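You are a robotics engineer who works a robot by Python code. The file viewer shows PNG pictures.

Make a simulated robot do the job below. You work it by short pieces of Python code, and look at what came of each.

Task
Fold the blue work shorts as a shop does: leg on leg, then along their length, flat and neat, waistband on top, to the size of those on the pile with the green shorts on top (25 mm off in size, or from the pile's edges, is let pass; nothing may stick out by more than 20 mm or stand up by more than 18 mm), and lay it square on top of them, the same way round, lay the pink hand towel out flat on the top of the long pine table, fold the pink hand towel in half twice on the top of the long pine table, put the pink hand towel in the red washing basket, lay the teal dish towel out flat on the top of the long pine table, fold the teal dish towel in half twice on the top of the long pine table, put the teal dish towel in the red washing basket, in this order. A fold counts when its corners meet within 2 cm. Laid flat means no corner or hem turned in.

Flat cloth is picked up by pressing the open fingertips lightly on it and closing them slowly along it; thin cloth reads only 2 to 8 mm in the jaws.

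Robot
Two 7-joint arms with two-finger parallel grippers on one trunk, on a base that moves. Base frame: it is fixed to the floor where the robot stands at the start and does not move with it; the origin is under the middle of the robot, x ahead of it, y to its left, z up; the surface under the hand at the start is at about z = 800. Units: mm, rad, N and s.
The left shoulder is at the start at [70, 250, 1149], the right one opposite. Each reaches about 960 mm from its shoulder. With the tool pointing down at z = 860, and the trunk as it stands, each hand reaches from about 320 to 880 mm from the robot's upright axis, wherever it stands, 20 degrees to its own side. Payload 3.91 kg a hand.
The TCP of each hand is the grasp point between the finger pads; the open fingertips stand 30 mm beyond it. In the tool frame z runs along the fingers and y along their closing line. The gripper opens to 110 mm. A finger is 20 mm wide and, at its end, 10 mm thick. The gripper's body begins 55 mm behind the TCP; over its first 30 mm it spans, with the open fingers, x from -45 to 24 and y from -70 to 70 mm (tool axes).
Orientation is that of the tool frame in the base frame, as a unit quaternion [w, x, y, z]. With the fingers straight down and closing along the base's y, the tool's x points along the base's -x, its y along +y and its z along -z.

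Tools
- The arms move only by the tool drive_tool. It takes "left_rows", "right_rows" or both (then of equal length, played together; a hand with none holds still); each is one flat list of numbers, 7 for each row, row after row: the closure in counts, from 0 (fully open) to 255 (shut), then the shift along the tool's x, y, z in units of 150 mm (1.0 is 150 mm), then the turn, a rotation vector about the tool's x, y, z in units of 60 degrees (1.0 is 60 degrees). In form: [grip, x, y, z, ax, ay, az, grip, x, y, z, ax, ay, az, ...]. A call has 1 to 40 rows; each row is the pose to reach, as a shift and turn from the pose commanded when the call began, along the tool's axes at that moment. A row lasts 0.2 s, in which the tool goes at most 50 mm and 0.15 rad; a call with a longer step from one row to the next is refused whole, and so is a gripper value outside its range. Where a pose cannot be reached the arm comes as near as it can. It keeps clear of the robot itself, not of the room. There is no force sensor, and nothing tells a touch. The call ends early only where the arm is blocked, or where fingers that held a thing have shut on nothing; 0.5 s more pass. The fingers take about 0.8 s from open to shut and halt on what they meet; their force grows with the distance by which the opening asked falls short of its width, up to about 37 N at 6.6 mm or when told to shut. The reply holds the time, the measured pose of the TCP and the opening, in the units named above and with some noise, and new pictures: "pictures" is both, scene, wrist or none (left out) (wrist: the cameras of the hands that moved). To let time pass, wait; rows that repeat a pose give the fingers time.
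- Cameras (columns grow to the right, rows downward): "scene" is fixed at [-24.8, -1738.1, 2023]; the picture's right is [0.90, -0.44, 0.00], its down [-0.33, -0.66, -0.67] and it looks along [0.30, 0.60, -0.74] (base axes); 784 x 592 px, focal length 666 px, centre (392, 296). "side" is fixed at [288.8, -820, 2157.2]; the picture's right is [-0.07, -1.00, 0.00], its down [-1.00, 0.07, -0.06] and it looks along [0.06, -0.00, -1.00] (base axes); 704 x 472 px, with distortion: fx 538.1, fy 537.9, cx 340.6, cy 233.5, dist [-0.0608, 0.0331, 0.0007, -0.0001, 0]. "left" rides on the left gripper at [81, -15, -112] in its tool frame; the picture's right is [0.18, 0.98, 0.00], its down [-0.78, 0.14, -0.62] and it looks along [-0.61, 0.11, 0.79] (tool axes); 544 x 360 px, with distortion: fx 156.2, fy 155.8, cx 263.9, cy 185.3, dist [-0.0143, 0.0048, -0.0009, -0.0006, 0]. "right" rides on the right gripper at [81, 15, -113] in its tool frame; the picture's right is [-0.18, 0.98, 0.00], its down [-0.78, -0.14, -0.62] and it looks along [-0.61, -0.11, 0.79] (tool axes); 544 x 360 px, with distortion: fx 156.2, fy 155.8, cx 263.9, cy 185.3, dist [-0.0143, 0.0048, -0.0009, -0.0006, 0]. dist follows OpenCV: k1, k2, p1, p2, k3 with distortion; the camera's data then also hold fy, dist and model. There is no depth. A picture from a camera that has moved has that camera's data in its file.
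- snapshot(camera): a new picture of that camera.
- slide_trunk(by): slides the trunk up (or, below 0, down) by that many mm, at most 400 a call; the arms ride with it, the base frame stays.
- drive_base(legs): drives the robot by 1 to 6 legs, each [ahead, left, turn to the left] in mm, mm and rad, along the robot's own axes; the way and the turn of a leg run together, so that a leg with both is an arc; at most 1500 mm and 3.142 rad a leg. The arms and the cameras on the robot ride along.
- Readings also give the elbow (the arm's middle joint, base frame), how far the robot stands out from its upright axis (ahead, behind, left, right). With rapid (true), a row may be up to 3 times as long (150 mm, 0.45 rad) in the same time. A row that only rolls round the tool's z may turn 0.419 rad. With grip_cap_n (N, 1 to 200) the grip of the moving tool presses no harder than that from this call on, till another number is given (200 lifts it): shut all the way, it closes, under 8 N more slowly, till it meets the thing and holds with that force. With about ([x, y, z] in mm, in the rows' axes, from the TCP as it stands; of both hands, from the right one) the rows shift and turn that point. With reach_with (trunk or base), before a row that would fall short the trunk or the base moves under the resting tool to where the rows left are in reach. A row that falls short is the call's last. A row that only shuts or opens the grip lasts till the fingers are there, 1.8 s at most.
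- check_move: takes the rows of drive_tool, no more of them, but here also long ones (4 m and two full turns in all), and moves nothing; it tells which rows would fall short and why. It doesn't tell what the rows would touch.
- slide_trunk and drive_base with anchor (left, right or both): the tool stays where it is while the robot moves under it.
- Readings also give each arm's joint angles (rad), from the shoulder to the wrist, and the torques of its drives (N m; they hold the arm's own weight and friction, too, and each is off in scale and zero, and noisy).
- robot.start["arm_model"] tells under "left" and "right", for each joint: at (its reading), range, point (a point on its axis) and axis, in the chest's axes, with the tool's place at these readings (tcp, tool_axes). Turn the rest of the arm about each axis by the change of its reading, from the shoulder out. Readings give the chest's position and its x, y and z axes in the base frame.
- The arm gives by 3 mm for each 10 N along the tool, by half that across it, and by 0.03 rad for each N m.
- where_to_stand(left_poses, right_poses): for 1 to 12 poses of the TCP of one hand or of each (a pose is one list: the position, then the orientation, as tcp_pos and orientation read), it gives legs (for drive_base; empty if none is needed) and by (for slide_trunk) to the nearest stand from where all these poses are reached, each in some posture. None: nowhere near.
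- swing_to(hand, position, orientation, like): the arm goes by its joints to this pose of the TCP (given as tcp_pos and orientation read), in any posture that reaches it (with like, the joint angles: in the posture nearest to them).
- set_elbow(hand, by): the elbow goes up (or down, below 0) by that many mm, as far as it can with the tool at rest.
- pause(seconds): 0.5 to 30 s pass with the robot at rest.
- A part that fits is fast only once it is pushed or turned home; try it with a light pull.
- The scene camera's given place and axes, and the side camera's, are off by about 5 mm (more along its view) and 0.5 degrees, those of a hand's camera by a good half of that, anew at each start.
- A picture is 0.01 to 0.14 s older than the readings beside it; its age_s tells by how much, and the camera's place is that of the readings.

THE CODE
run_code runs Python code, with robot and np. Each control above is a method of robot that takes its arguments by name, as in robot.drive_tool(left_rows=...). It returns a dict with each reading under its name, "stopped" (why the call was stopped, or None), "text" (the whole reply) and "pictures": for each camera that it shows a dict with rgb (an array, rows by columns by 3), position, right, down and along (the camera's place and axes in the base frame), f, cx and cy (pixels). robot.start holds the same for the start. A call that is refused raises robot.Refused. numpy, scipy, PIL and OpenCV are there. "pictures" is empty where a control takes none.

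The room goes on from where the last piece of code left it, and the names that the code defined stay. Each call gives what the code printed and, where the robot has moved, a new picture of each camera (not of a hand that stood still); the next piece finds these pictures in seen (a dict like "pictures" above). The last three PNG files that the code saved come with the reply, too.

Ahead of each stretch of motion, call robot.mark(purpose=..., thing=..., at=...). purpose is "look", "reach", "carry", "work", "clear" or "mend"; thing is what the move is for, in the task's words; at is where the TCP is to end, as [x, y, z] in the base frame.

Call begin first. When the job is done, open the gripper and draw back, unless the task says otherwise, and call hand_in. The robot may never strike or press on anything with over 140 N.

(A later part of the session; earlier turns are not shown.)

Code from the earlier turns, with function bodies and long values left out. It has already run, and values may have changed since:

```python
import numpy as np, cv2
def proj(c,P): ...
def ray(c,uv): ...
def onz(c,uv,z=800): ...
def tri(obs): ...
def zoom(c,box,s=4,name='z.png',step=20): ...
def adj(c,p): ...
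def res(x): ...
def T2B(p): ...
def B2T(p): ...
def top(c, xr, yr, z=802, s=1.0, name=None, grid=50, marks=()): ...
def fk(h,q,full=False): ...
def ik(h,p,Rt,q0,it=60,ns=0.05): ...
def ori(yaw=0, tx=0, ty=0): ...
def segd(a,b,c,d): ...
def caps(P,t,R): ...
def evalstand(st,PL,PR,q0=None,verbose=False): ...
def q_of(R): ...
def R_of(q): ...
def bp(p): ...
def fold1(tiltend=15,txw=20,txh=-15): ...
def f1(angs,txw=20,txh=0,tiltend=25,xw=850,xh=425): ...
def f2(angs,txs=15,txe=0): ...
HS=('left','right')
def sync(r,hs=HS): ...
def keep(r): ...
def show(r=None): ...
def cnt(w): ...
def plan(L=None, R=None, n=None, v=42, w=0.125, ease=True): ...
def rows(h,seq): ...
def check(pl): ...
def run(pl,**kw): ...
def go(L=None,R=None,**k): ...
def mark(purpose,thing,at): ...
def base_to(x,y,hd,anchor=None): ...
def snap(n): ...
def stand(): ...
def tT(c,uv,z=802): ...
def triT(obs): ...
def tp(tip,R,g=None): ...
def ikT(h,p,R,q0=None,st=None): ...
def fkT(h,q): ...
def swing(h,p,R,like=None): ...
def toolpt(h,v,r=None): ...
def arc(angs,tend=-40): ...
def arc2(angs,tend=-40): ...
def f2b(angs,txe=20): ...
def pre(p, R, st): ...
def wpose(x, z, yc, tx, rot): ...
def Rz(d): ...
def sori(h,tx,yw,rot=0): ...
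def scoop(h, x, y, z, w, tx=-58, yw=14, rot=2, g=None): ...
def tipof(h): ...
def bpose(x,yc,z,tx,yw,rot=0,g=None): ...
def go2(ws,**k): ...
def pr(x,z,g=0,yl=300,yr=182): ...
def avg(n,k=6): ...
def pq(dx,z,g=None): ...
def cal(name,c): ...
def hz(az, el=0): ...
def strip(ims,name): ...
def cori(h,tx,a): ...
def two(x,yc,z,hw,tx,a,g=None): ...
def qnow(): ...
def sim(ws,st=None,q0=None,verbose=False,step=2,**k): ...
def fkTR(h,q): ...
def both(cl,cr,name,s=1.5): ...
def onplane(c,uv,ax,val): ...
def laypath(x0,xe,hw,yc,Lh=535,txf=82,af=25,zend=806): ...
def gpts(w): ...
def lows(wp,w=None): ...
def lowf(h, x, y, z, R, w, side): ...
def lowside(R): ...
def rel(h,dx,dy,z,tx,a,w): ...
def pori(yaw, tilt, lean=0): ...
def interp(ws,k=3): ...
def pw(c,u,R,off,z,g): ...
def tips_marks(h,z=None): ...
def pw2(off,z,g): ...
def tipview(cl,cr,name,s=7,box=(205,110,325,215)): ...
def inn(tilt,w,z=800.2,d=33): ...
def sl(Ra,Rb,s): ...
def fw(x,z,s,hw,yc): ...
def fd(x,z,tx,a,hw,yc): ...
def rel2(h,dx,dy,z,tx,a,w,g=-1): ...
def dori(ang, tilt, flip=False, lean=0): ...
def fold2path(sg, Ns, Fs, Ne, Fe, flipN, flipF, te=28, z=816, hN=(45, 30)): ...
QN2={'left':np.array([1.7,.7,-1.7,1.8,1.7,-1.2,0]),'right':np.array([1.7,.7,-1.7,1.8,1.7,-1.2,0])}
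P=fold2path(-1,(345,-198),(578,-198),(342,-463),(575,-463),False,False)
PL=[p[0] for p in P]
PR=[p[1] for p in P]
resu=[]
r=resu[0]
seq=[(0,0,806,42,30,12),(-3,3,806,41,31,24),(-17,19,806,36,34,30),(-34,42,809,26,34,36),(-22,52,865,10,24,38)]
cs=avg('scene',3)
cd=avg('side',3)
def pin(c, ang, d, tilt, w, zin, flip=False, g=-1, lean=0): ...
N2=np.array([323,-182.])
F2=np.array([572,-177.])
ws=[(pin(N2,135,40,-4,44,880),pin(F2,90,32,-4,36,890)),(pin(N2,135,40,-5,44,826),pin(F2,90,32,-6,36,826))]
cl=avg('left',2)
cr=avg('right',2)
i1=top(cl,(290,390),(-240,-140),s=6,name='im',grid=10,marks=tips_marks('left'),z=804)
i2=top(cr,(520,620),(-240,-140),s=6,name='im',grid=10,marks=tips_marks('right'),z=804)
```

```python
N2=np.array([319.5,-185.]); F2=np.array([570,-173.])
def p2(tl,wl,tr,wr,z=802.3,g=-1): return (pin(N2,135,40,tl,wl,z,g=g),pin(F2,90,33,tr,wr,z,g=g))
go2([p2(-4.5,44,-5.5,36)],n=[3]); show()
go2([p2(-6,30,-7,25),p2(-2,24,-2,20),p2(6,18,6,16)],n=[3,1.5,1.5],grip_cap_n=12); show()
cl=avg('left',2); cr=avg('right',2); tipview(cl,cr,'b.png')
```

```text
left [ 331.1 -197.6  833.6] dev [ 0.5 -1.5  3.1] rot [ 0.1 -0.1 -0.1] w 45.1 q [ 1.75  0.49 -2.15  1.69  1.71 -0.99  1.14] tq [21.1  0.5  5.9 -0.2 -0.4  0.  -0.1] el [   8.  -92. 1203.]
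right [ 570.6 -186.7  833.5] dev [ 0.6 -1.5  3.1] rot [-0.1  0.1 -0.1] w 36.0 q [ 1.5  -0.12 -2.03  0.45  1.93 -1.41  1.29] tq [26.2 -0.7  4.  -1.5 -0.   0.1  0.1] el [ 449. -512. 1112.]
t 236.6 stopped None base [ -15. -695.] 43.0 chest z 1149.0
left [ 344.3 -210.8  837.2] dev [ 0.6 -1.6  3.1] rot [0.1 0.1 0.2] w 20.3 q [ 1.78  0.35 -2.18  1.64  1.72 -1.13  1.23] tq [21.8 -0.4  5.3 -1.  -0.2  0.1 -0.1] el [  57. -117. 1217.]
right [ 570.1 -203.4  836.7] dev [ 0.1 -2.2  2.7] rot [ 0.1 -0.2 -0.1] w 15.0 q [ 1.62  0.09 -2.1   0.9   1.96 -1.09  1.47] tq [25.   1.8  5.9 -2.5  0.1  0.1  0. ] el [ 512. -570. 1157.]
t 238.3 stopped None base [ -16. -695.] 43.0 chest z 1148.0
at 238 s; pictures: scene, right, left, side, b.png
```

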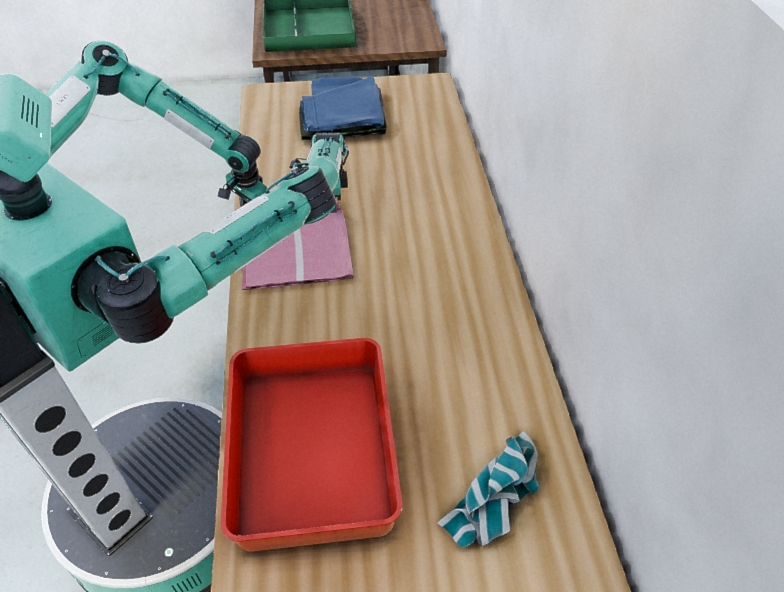

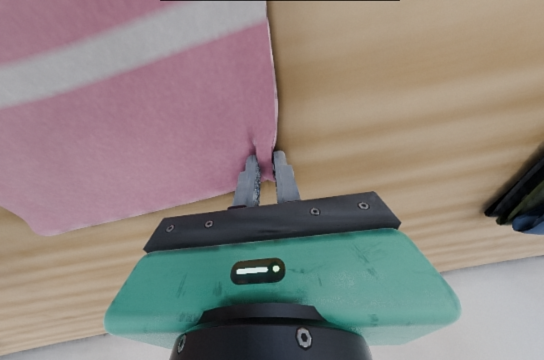

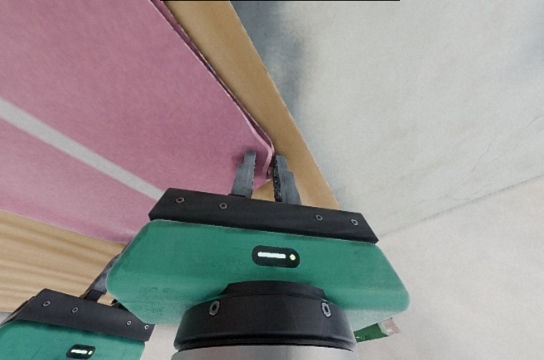

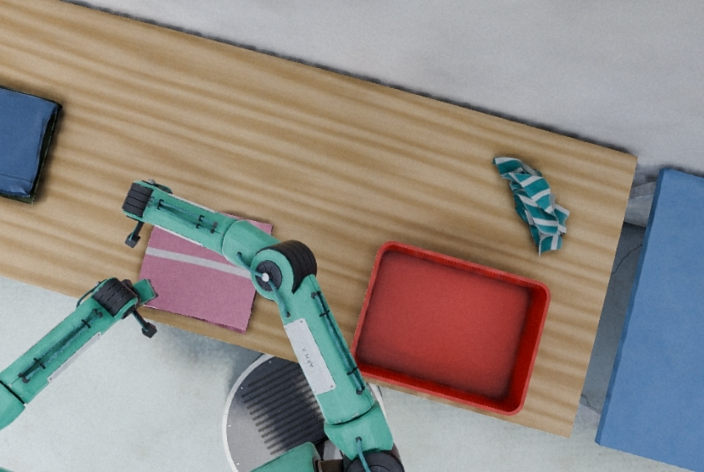

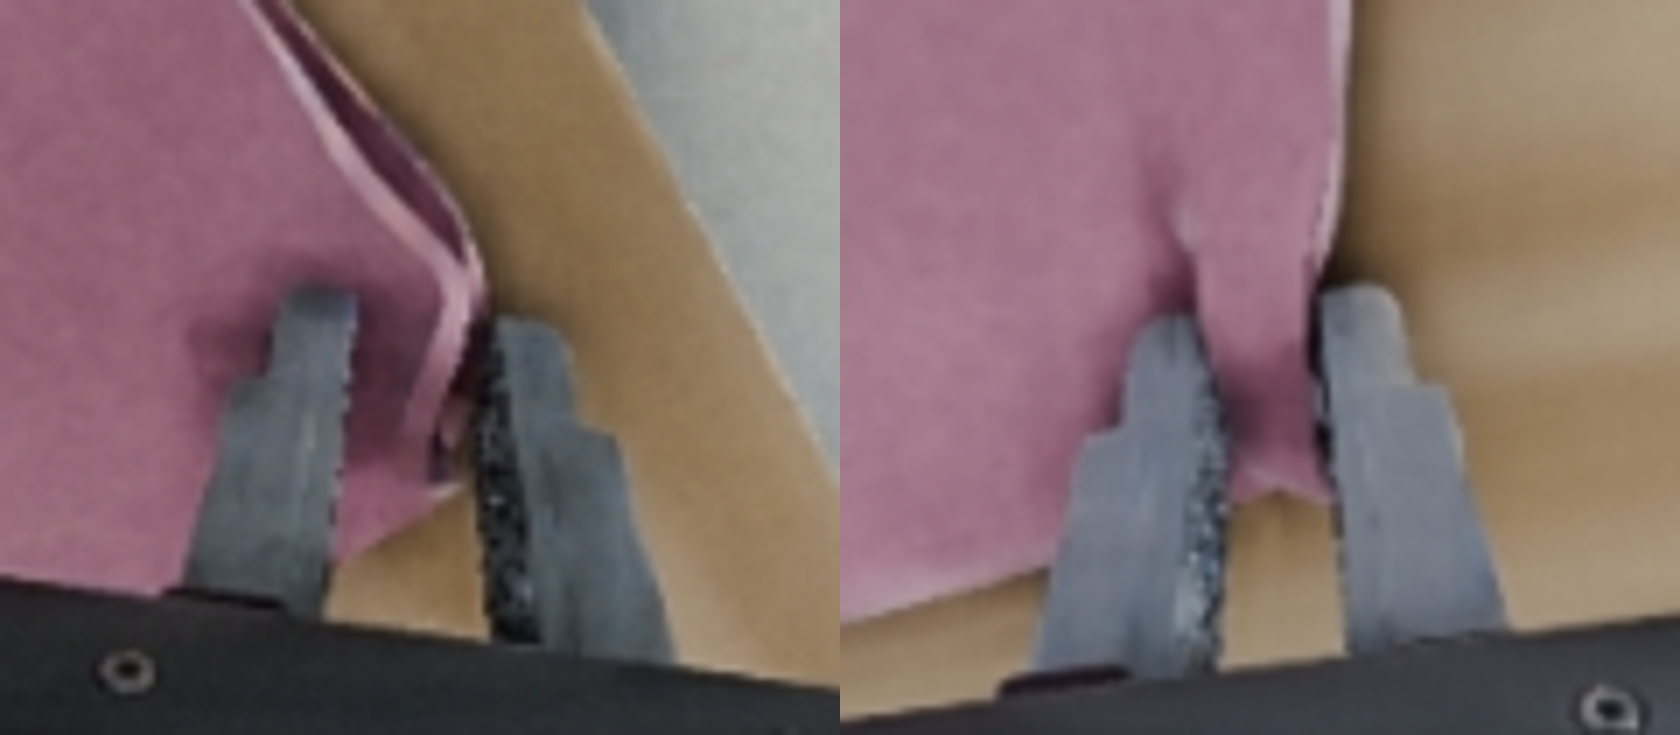

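```python
c=(pin(N2,135,40,2,8,802.8,g=0),pin(F2,90,31,0,9,802.8,g=0))
go2([c],n=[2],grip_cap_n=12); go2([c],n=[1]); show()
tN=tipof('left'); tF=tipof('right'); print(tN,tF)
cl=avg('left',2); cr=avg('right',2); tipview(cl,cr,'a.png')
def f2w(n_,f_,z,aN,t,tF_=None): return (tp((*n_,z),dori(aN,t),None),tp((*f_,z),dori(90,t if tF_ is None else tF_),None))
mark('work','pink hand towel',f2w((345,-462),(576,-460),818,60,28)[0][0])
ws=[f2w((tN[0]-1,tN[1]-6),(tF[0]+1,tF[1]-8),820,133,2),f2w((343,-262),(573,-256),868,118,4)]
go2(ws,n=[2,3]); show()
cl=avg('left',2); cr=avg('right',2); tipview(cl,cr,'b.png',4,(160,20,370,220))
```

```text
left [ 345.9 -212.8  836.7] dev [ 0.2 -1.6  3.4] rot [ 0.2 -0.3 -0.1] w 5.2 q [ 1.77  0.39 -2.16  1.65  1.71 -1.08  1.21] tq [22.2  0.3  5.2 -0.4 -0.2  0.1 -0.1] el [  45. -109. 1211.]
right [ 570.  -201.6  835.5] dev [ 0.  -2.1  2.7] rot [ 0.4  0.2 -0.2] w 6.6 q [ 1.59  0.02 -2.1   0.77  1.99 -1.22  1.41] tq [25.6  1.4  4.8 -2.  -0.3  0.   0.1] el [ 495. -550. 1146.]
t 239.9 stopped None base [ -15. -695.] 43.0 chest z 1148.1
[ 344.95756712 -210.45756712  803.28859295] [ 570.  -199.5  802.8]
left [ 344.7 -264.4  898.9] dev [ 0.7 -0.6  1. ] rot [ 0.2 -0.   0. ] w 4.9 q [ 1.87  0.35 -2.1   1.78  1.74 -1.17  1.06] tq [23.5  0.7  7.2 -1.6 -0.4  0.2 -0.1] el [  52. -123. 1252.]
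right [ 573.1 -258.8  898.4] dev [ 0.1 -0.7  0.5] rot [ 0.   0.2 -0.1] w 5.6 q [ 1.75  0.26 -2.09  1.17  1.94 -1.15  1.56] tq [28.1  1.3  8.  -2.4 -0.5  0.2  0.1] el [ 546. -626. 1211.]
t 242.6 stopped None base [ -16. -695.] 43.0 chest z 1149.0
at 243 s; pictures: scene, right, left, side, a.png, b.png
```

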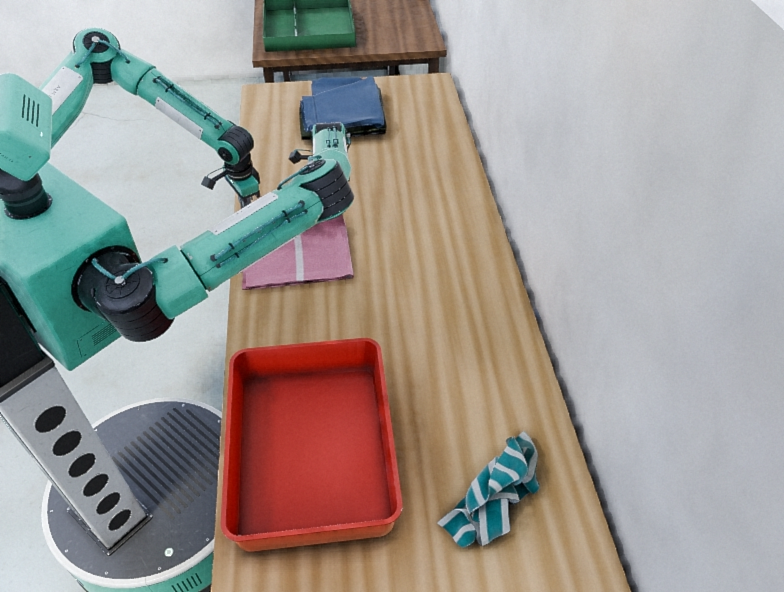

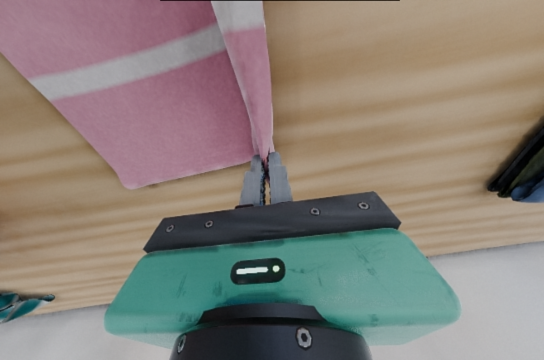

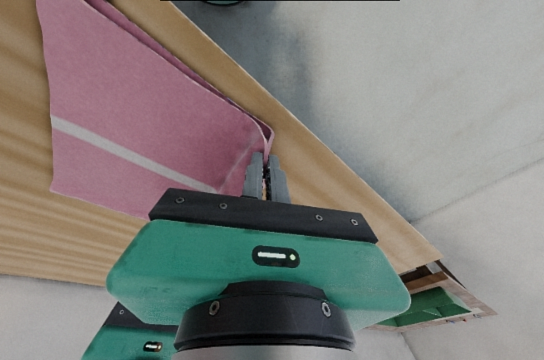

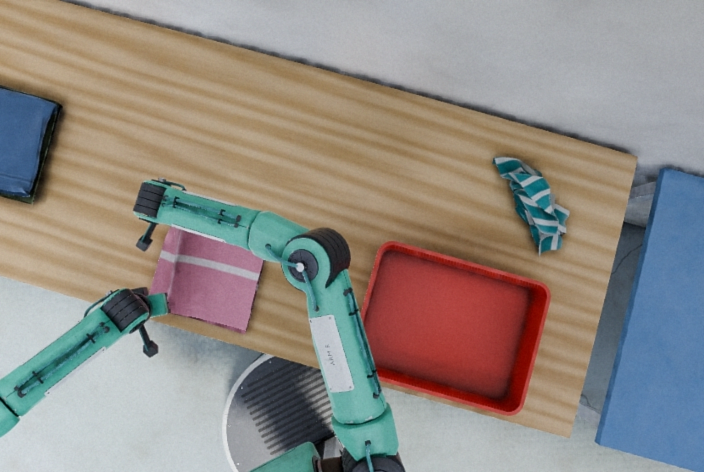

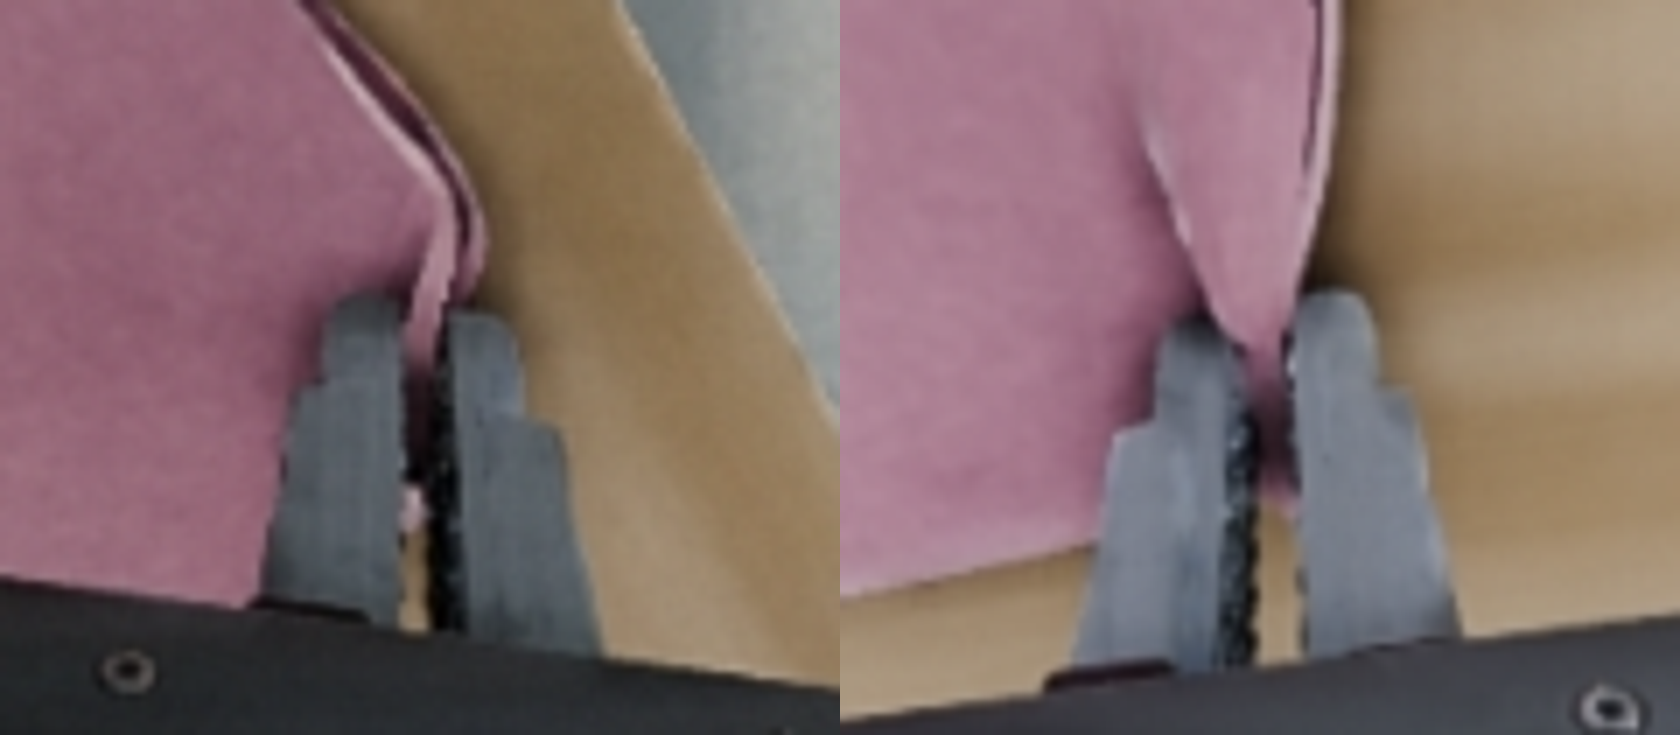

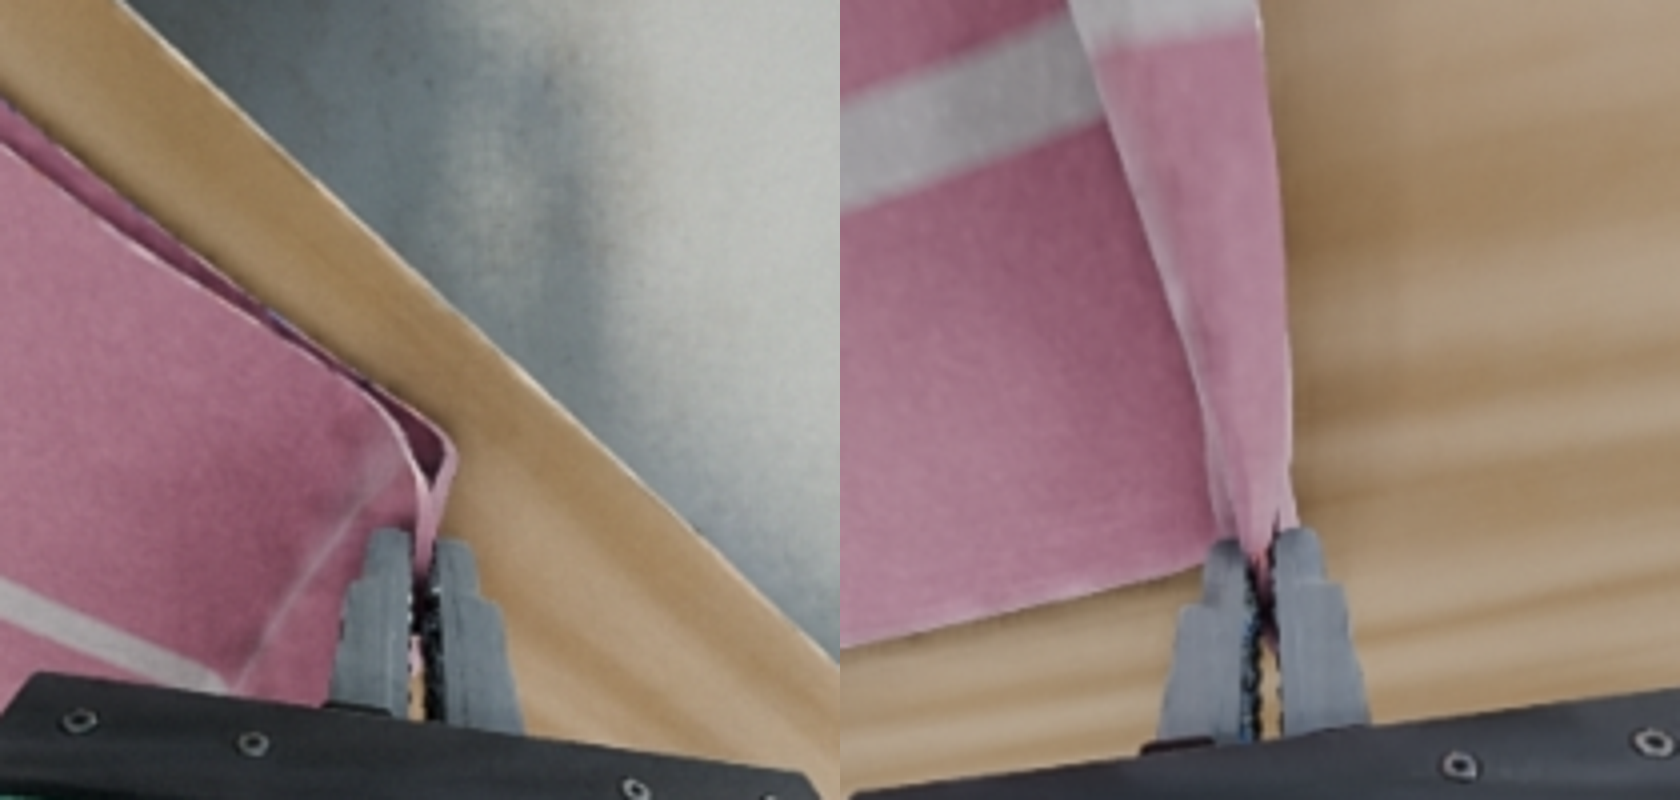

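```python
ws=[f2w((347,-325),(575,-322),920,95,9),f2w((351,-395),(577,-391),875,72,21),f2w((355,-446),(579,-443),832,60,29)]
print(sim(ws,v=22,w=.1))
go2(ws,v=22,w=.1); show()
cs=avg('scene',2); cd=avg('side',2); cl=avg('left',2); cr=avg('right',2)
top(cd,(270,700),(-560,-200),s=2.2,name='a.png',z=808); both(cl,cr,'b.png'); tipview(cl,cr,'c.png',4,(160,20,370,220))
```

```text
(0, 73, np.float64(0.36), 164)
left [ 348.1 -460.2  858.3] dev [ 0.4 -1.6  0.1] rot [ 0.2  0.2 -0.1] w 4.9 q [ 1.89 -0.18 -2.14  1.98  1.27 -1.27  0.95] tq [19.   3.7  5.2 -0.8 -0.6  0.1 -0.2] el [ 200. -273. 1261.]
right [ 579.7 -458.4  857.9] dev [ 0.7 -0.8 -0.3] rot [-0.1 -0.1 -0. ] w 5.6 q [ 1.77  0.93 -2.17  1.91  1.42 -0.62  1.78] tq [19.3 -0.5  8.9  0.9 -0.4  0.4  0.1] el [ 601. -885. 1188.]
t 245.9 stopped None base [ -16. -695.] 43.1 chest z 1149.3
at 246 s; pictures: scene, right, left, side, a.png, b.png, c.png
```

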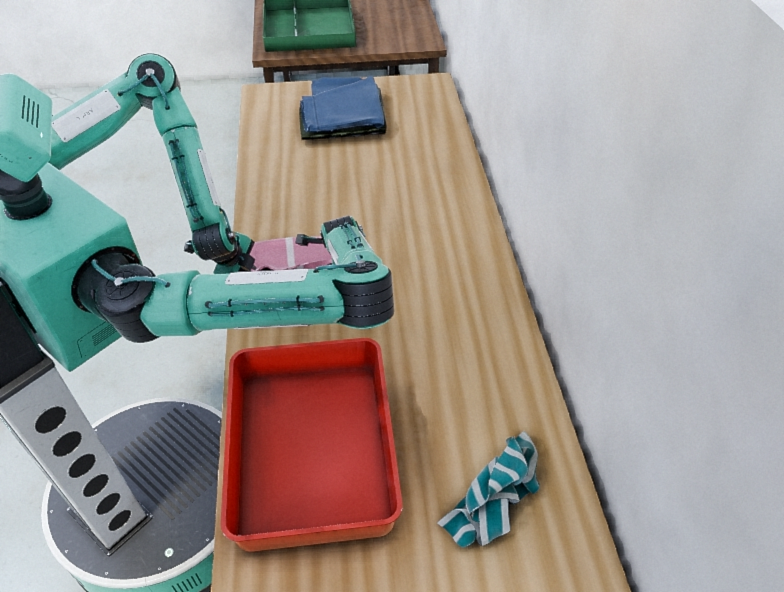

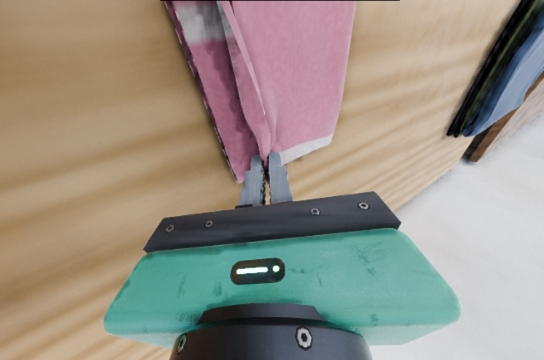

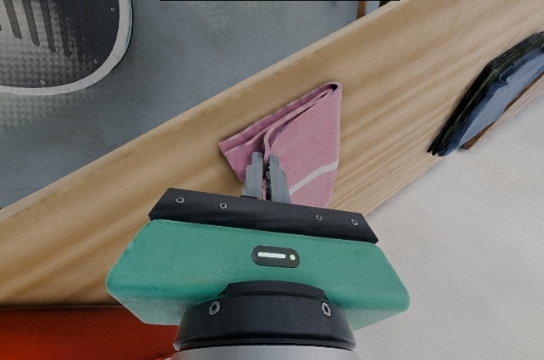

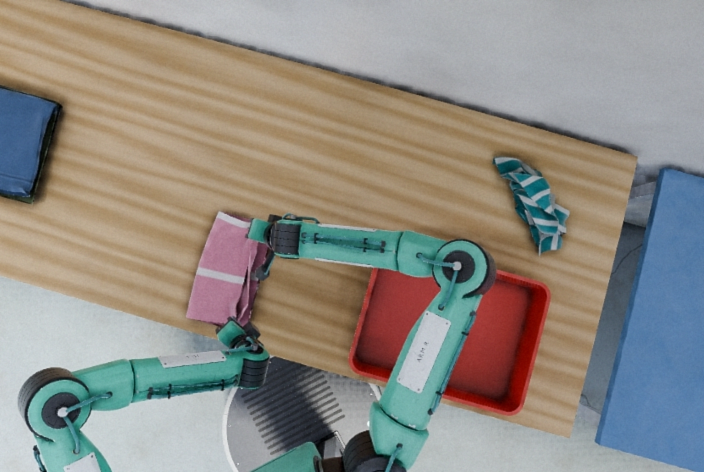

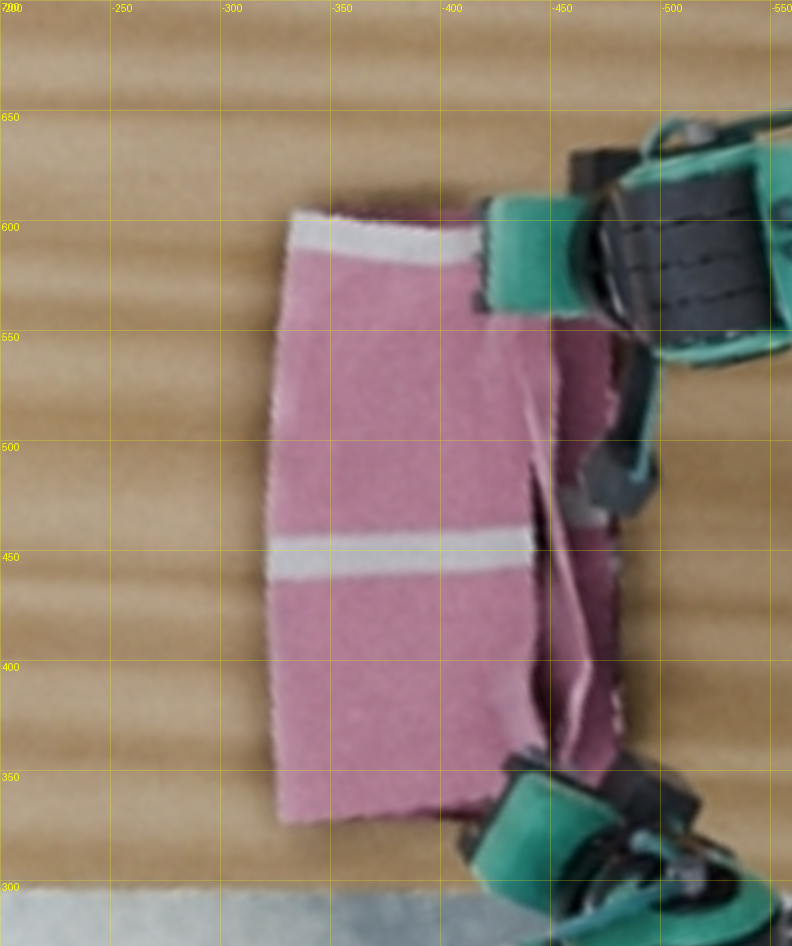

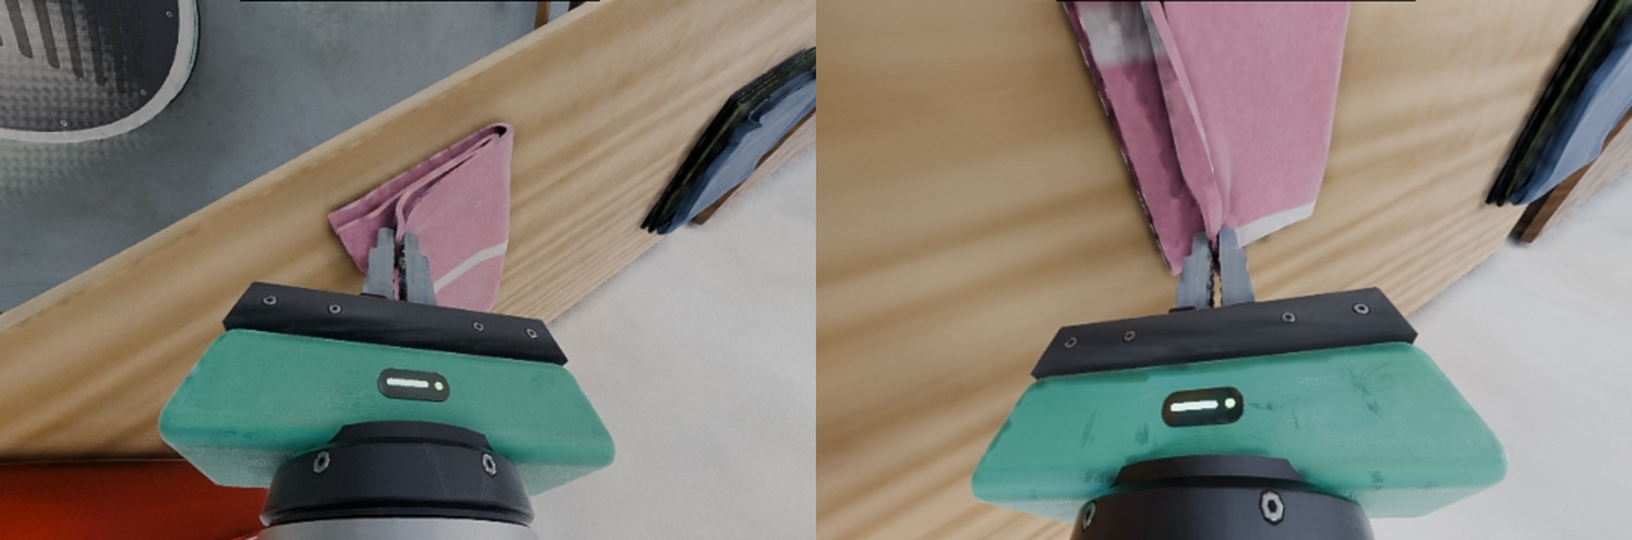

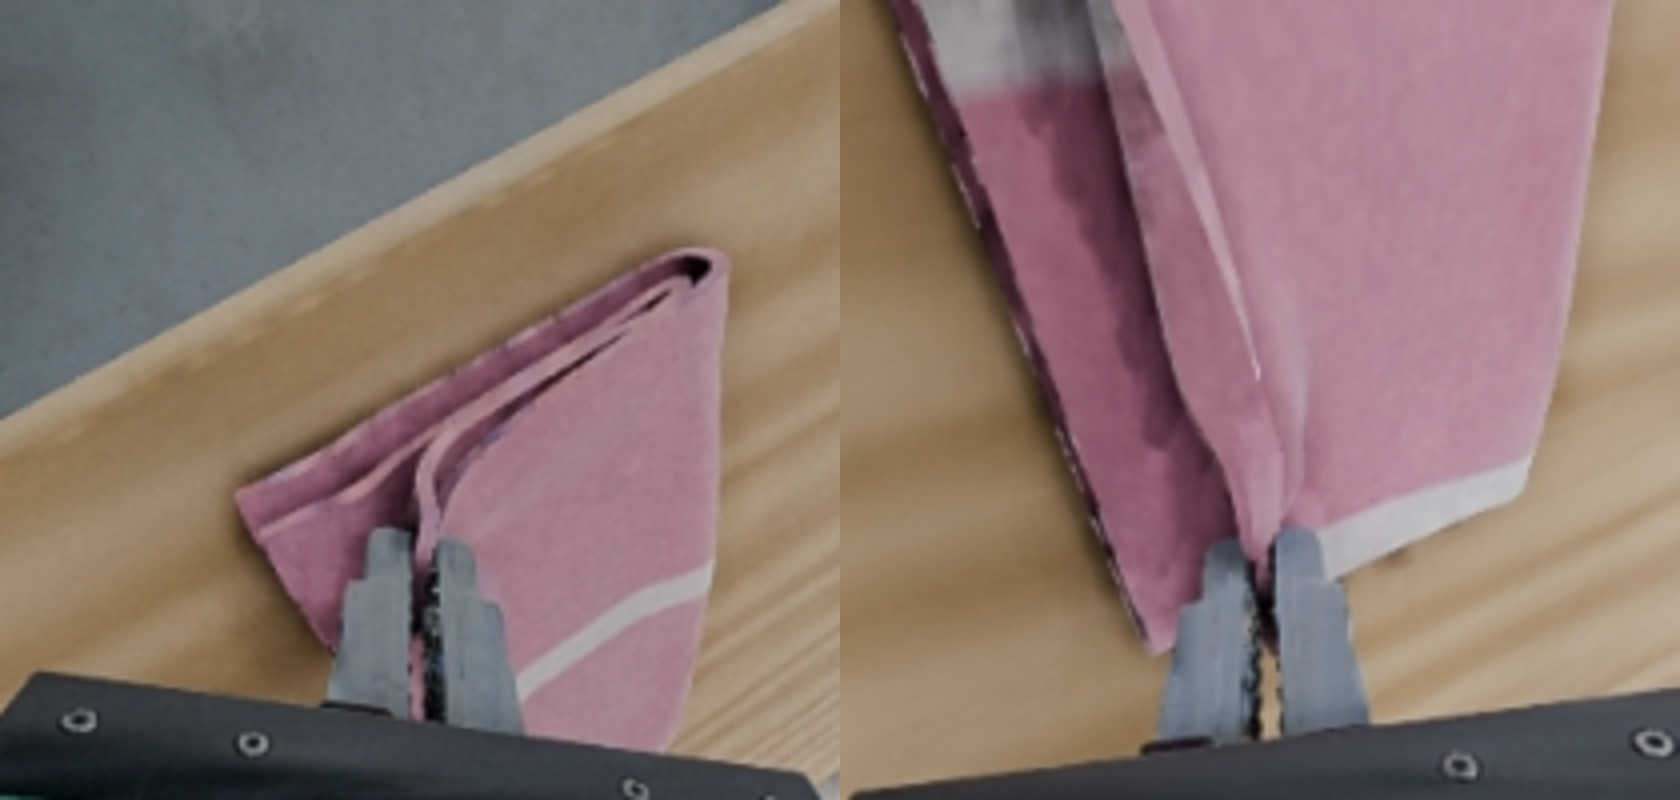

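```python
def lw(c,ang,back,tilt,w,z,g=-1,flip=False):
    # lower (inner) finger's pad edge at c, drawn 'back' mm away from the sheet
    u=np.array([np.cos(np.radians(ang)),np.sin(np.radians(ang))]); R=dori(ang,tilt,flip)
    p,R,_=lowf(None,*(np.array(c,float)-u*back),z,R,w,1 if flip else -1); return (p,R,w if g==-1 else g)
EN=(351,-464); EF=(585,-455)
ws=[(lw(EN,60,0,36,5,810,None),lw(EF,90,0,36,6,811,None))]
print(lows(ws[0][0],5),lows(ws[0][1],6))
go2(ws,n=[3]); show()
cd=avg('side',2); cl=avg('left',2); cr=avg('right',2)
top(cd,(270,700),(-560,-200),s=2.2,name='a.png',z=810); tipview(cl,cr,'c.png',4,(160,20,370,220))
```

```text
[810.0, 843.8, 893.3] [811.0, 845.1, 894.6]
left [ 344.2 -479.4  842.4] dev [ 1.  -1.9  0.8] rot [ 0.3 -0.2 -0.1] w 5.2 q [ 1.76 -0.24 -2.12  1.97  1.13 -1.48  1.03] tq [17.7  2.6  5.2  1.5 -0.1 -0.2 -0.1] el [ 219. -284. 1213.]
right [ 585.  -471.6  842.7] dev [-0.  -1.4 -0.2] rot [0.1 0.2 0.2] w 5.6 q [ 1.71  1.   -2.17  1.93  1.34 -0.47  1.77] tq [18.4  0.7  8.8  0.4 -0.4  0.3  0. ] el [ 597. -913. 1170.]
t 247.0 stopped None base [ -16. -695.] 43.1 chest z 1149.1
at 247 s; pictures: scene, right, left, side, a.png, c.png
```

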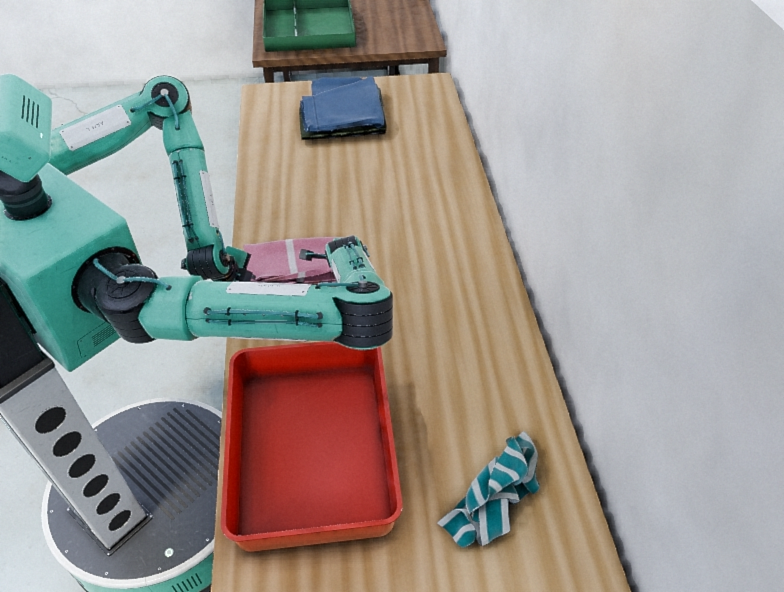

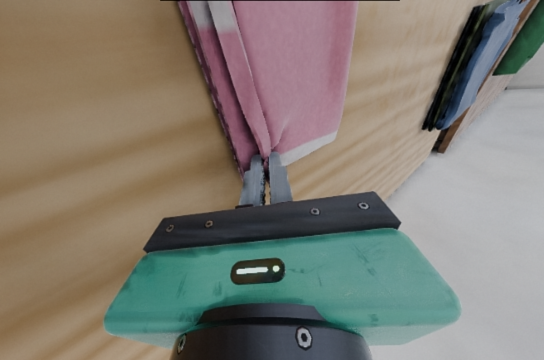

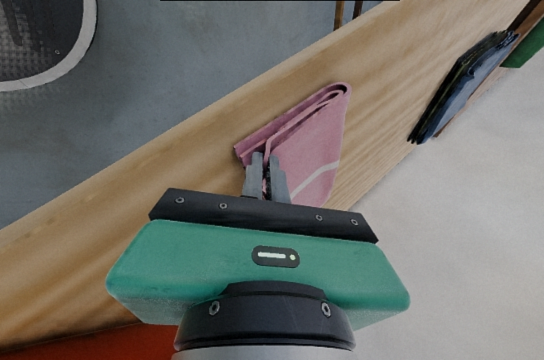

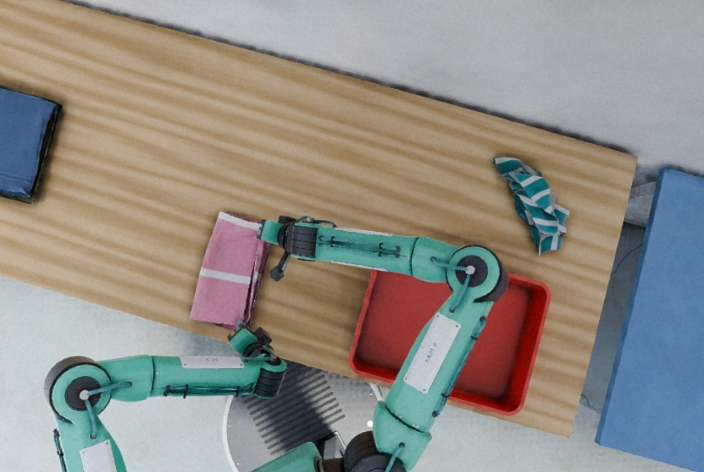

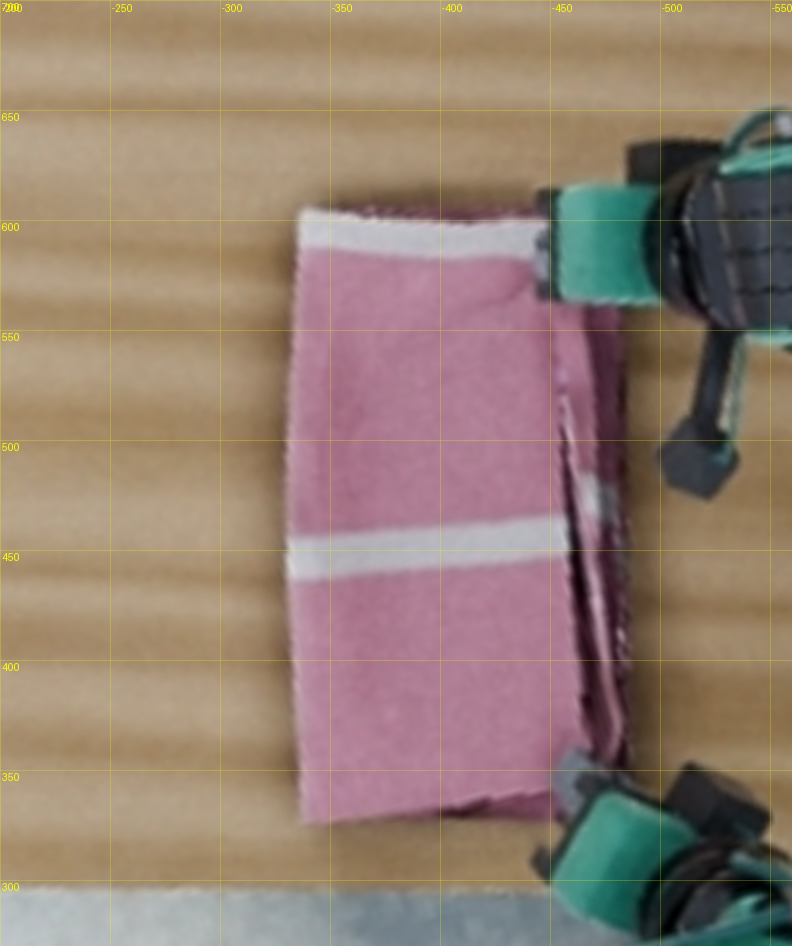

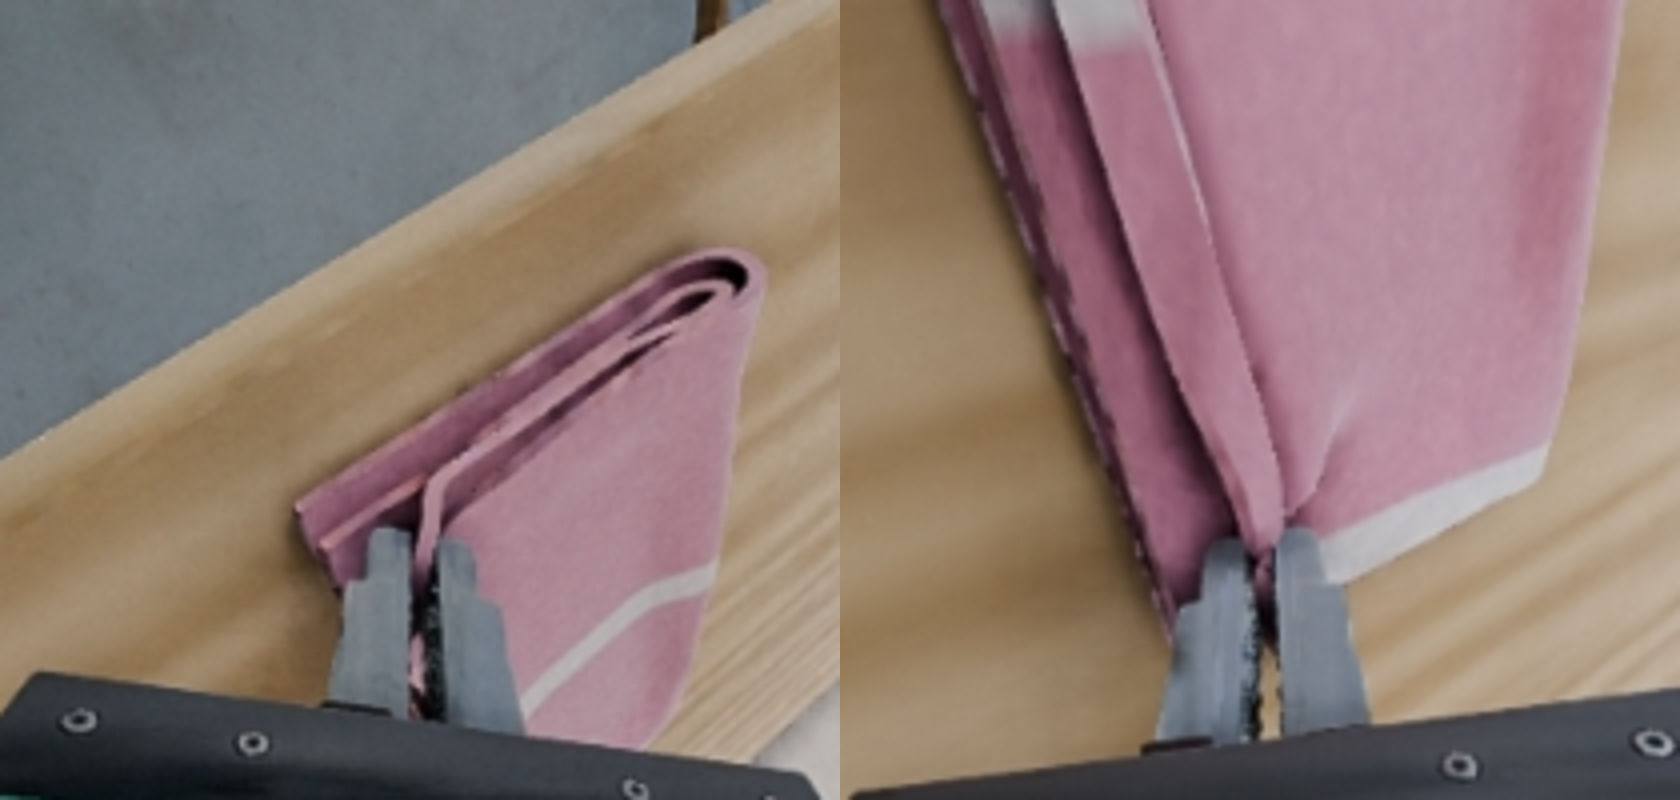

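```python
EN=(344,-467); EF=(586,-459)
ws=[(lw(EN,60,0,37,5,809.5,None),lw(EF,90,0,37,6,810.5,None))]
go2(ws,n=[2])
ws=[(lw(EN,60,0,37,13,809.5),lw(EF,90,0,37,13,810.5)),(lw(EN,60,5,37,22,809.5),lw(EF,90,5,37,20,810.5)),(lw(EN,60,28,36,24,809),lw(EF,90,28,36,20,809)),
    (lw(EN,60,56,32,26,809),lw(EF,90,58,32,22,809)),(lw(EN,70,55,15,40,880),lw(EF,90,50,12,40,880)),(lw((400,-330),88,0,0,50,950),lw((600,-330),90,0,0,50,960))]
print(sim(ws,n=[1.5,1.5,2,2,4,5]),[lows(w[0]) for w in ws])
mark('clear','pink hand towel',ws[-2][0][0])
go2(ws[:-1],n=[1.5,1.5,2,2,4]); show()
cs=avg('scene',2); cd=avg('side',3); cl=avg('left',2); cr=avg('right',2)
top(cd,(270,700),(-560,-200),s=2.2,name='a.png',z=810); tipview(cl,cr,'c.png',4,(220,10,430,220))
i1=top(cl,(300,440),(-520,-380),s=5,name='im',grid=10,z=808); i2=top(cr,(490,630),(-520,-380),s=5,name='im',grid=10,z=808); strip([i1,i2],'b.png')
```

```text
(0, 47, np.float64(0.21), 88) [[809.5, 844.0, 893.6], [809.5, 846.7, 896.3], [809.0, 848.4, 897.9], [809.0, 855.1, 903.9], [880.0, 951.2, 994.4], [950.0, 1035.0, 1070.0]]
left [ 329.4 -509.4  916.9] dev [ 0.3 -1.6  0.2] rot [ 0.1 -0.   0. ] w 40.2 q [ 1.7  -0.05 -1.79  1.98  1.44 -1.52  0.94] tq [19.5  1.8  7.4 -0.2 -0.6  0.1 -0.1] el [ 182. -222. 1196.]
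right [ 586.8 -496.6  914.6] dev [ 0.8 -0.9 -1. ] rot [-0.1 -0.1 -0.1] w 40.2 q [ 1.88  0.93 -2.1   1.91  1.64 -1.04  1.68] tq [18.7 -3.7  9.5 -0.3 -0.3  0.2  0.1] el [ 596. -889. 1218.]
t 251.2 stopped None base [ -16. -695.] 43.1 chest z 1149.1
at 251 s; pictures: scene, right, left, side, a.png, c.png, b.png
```

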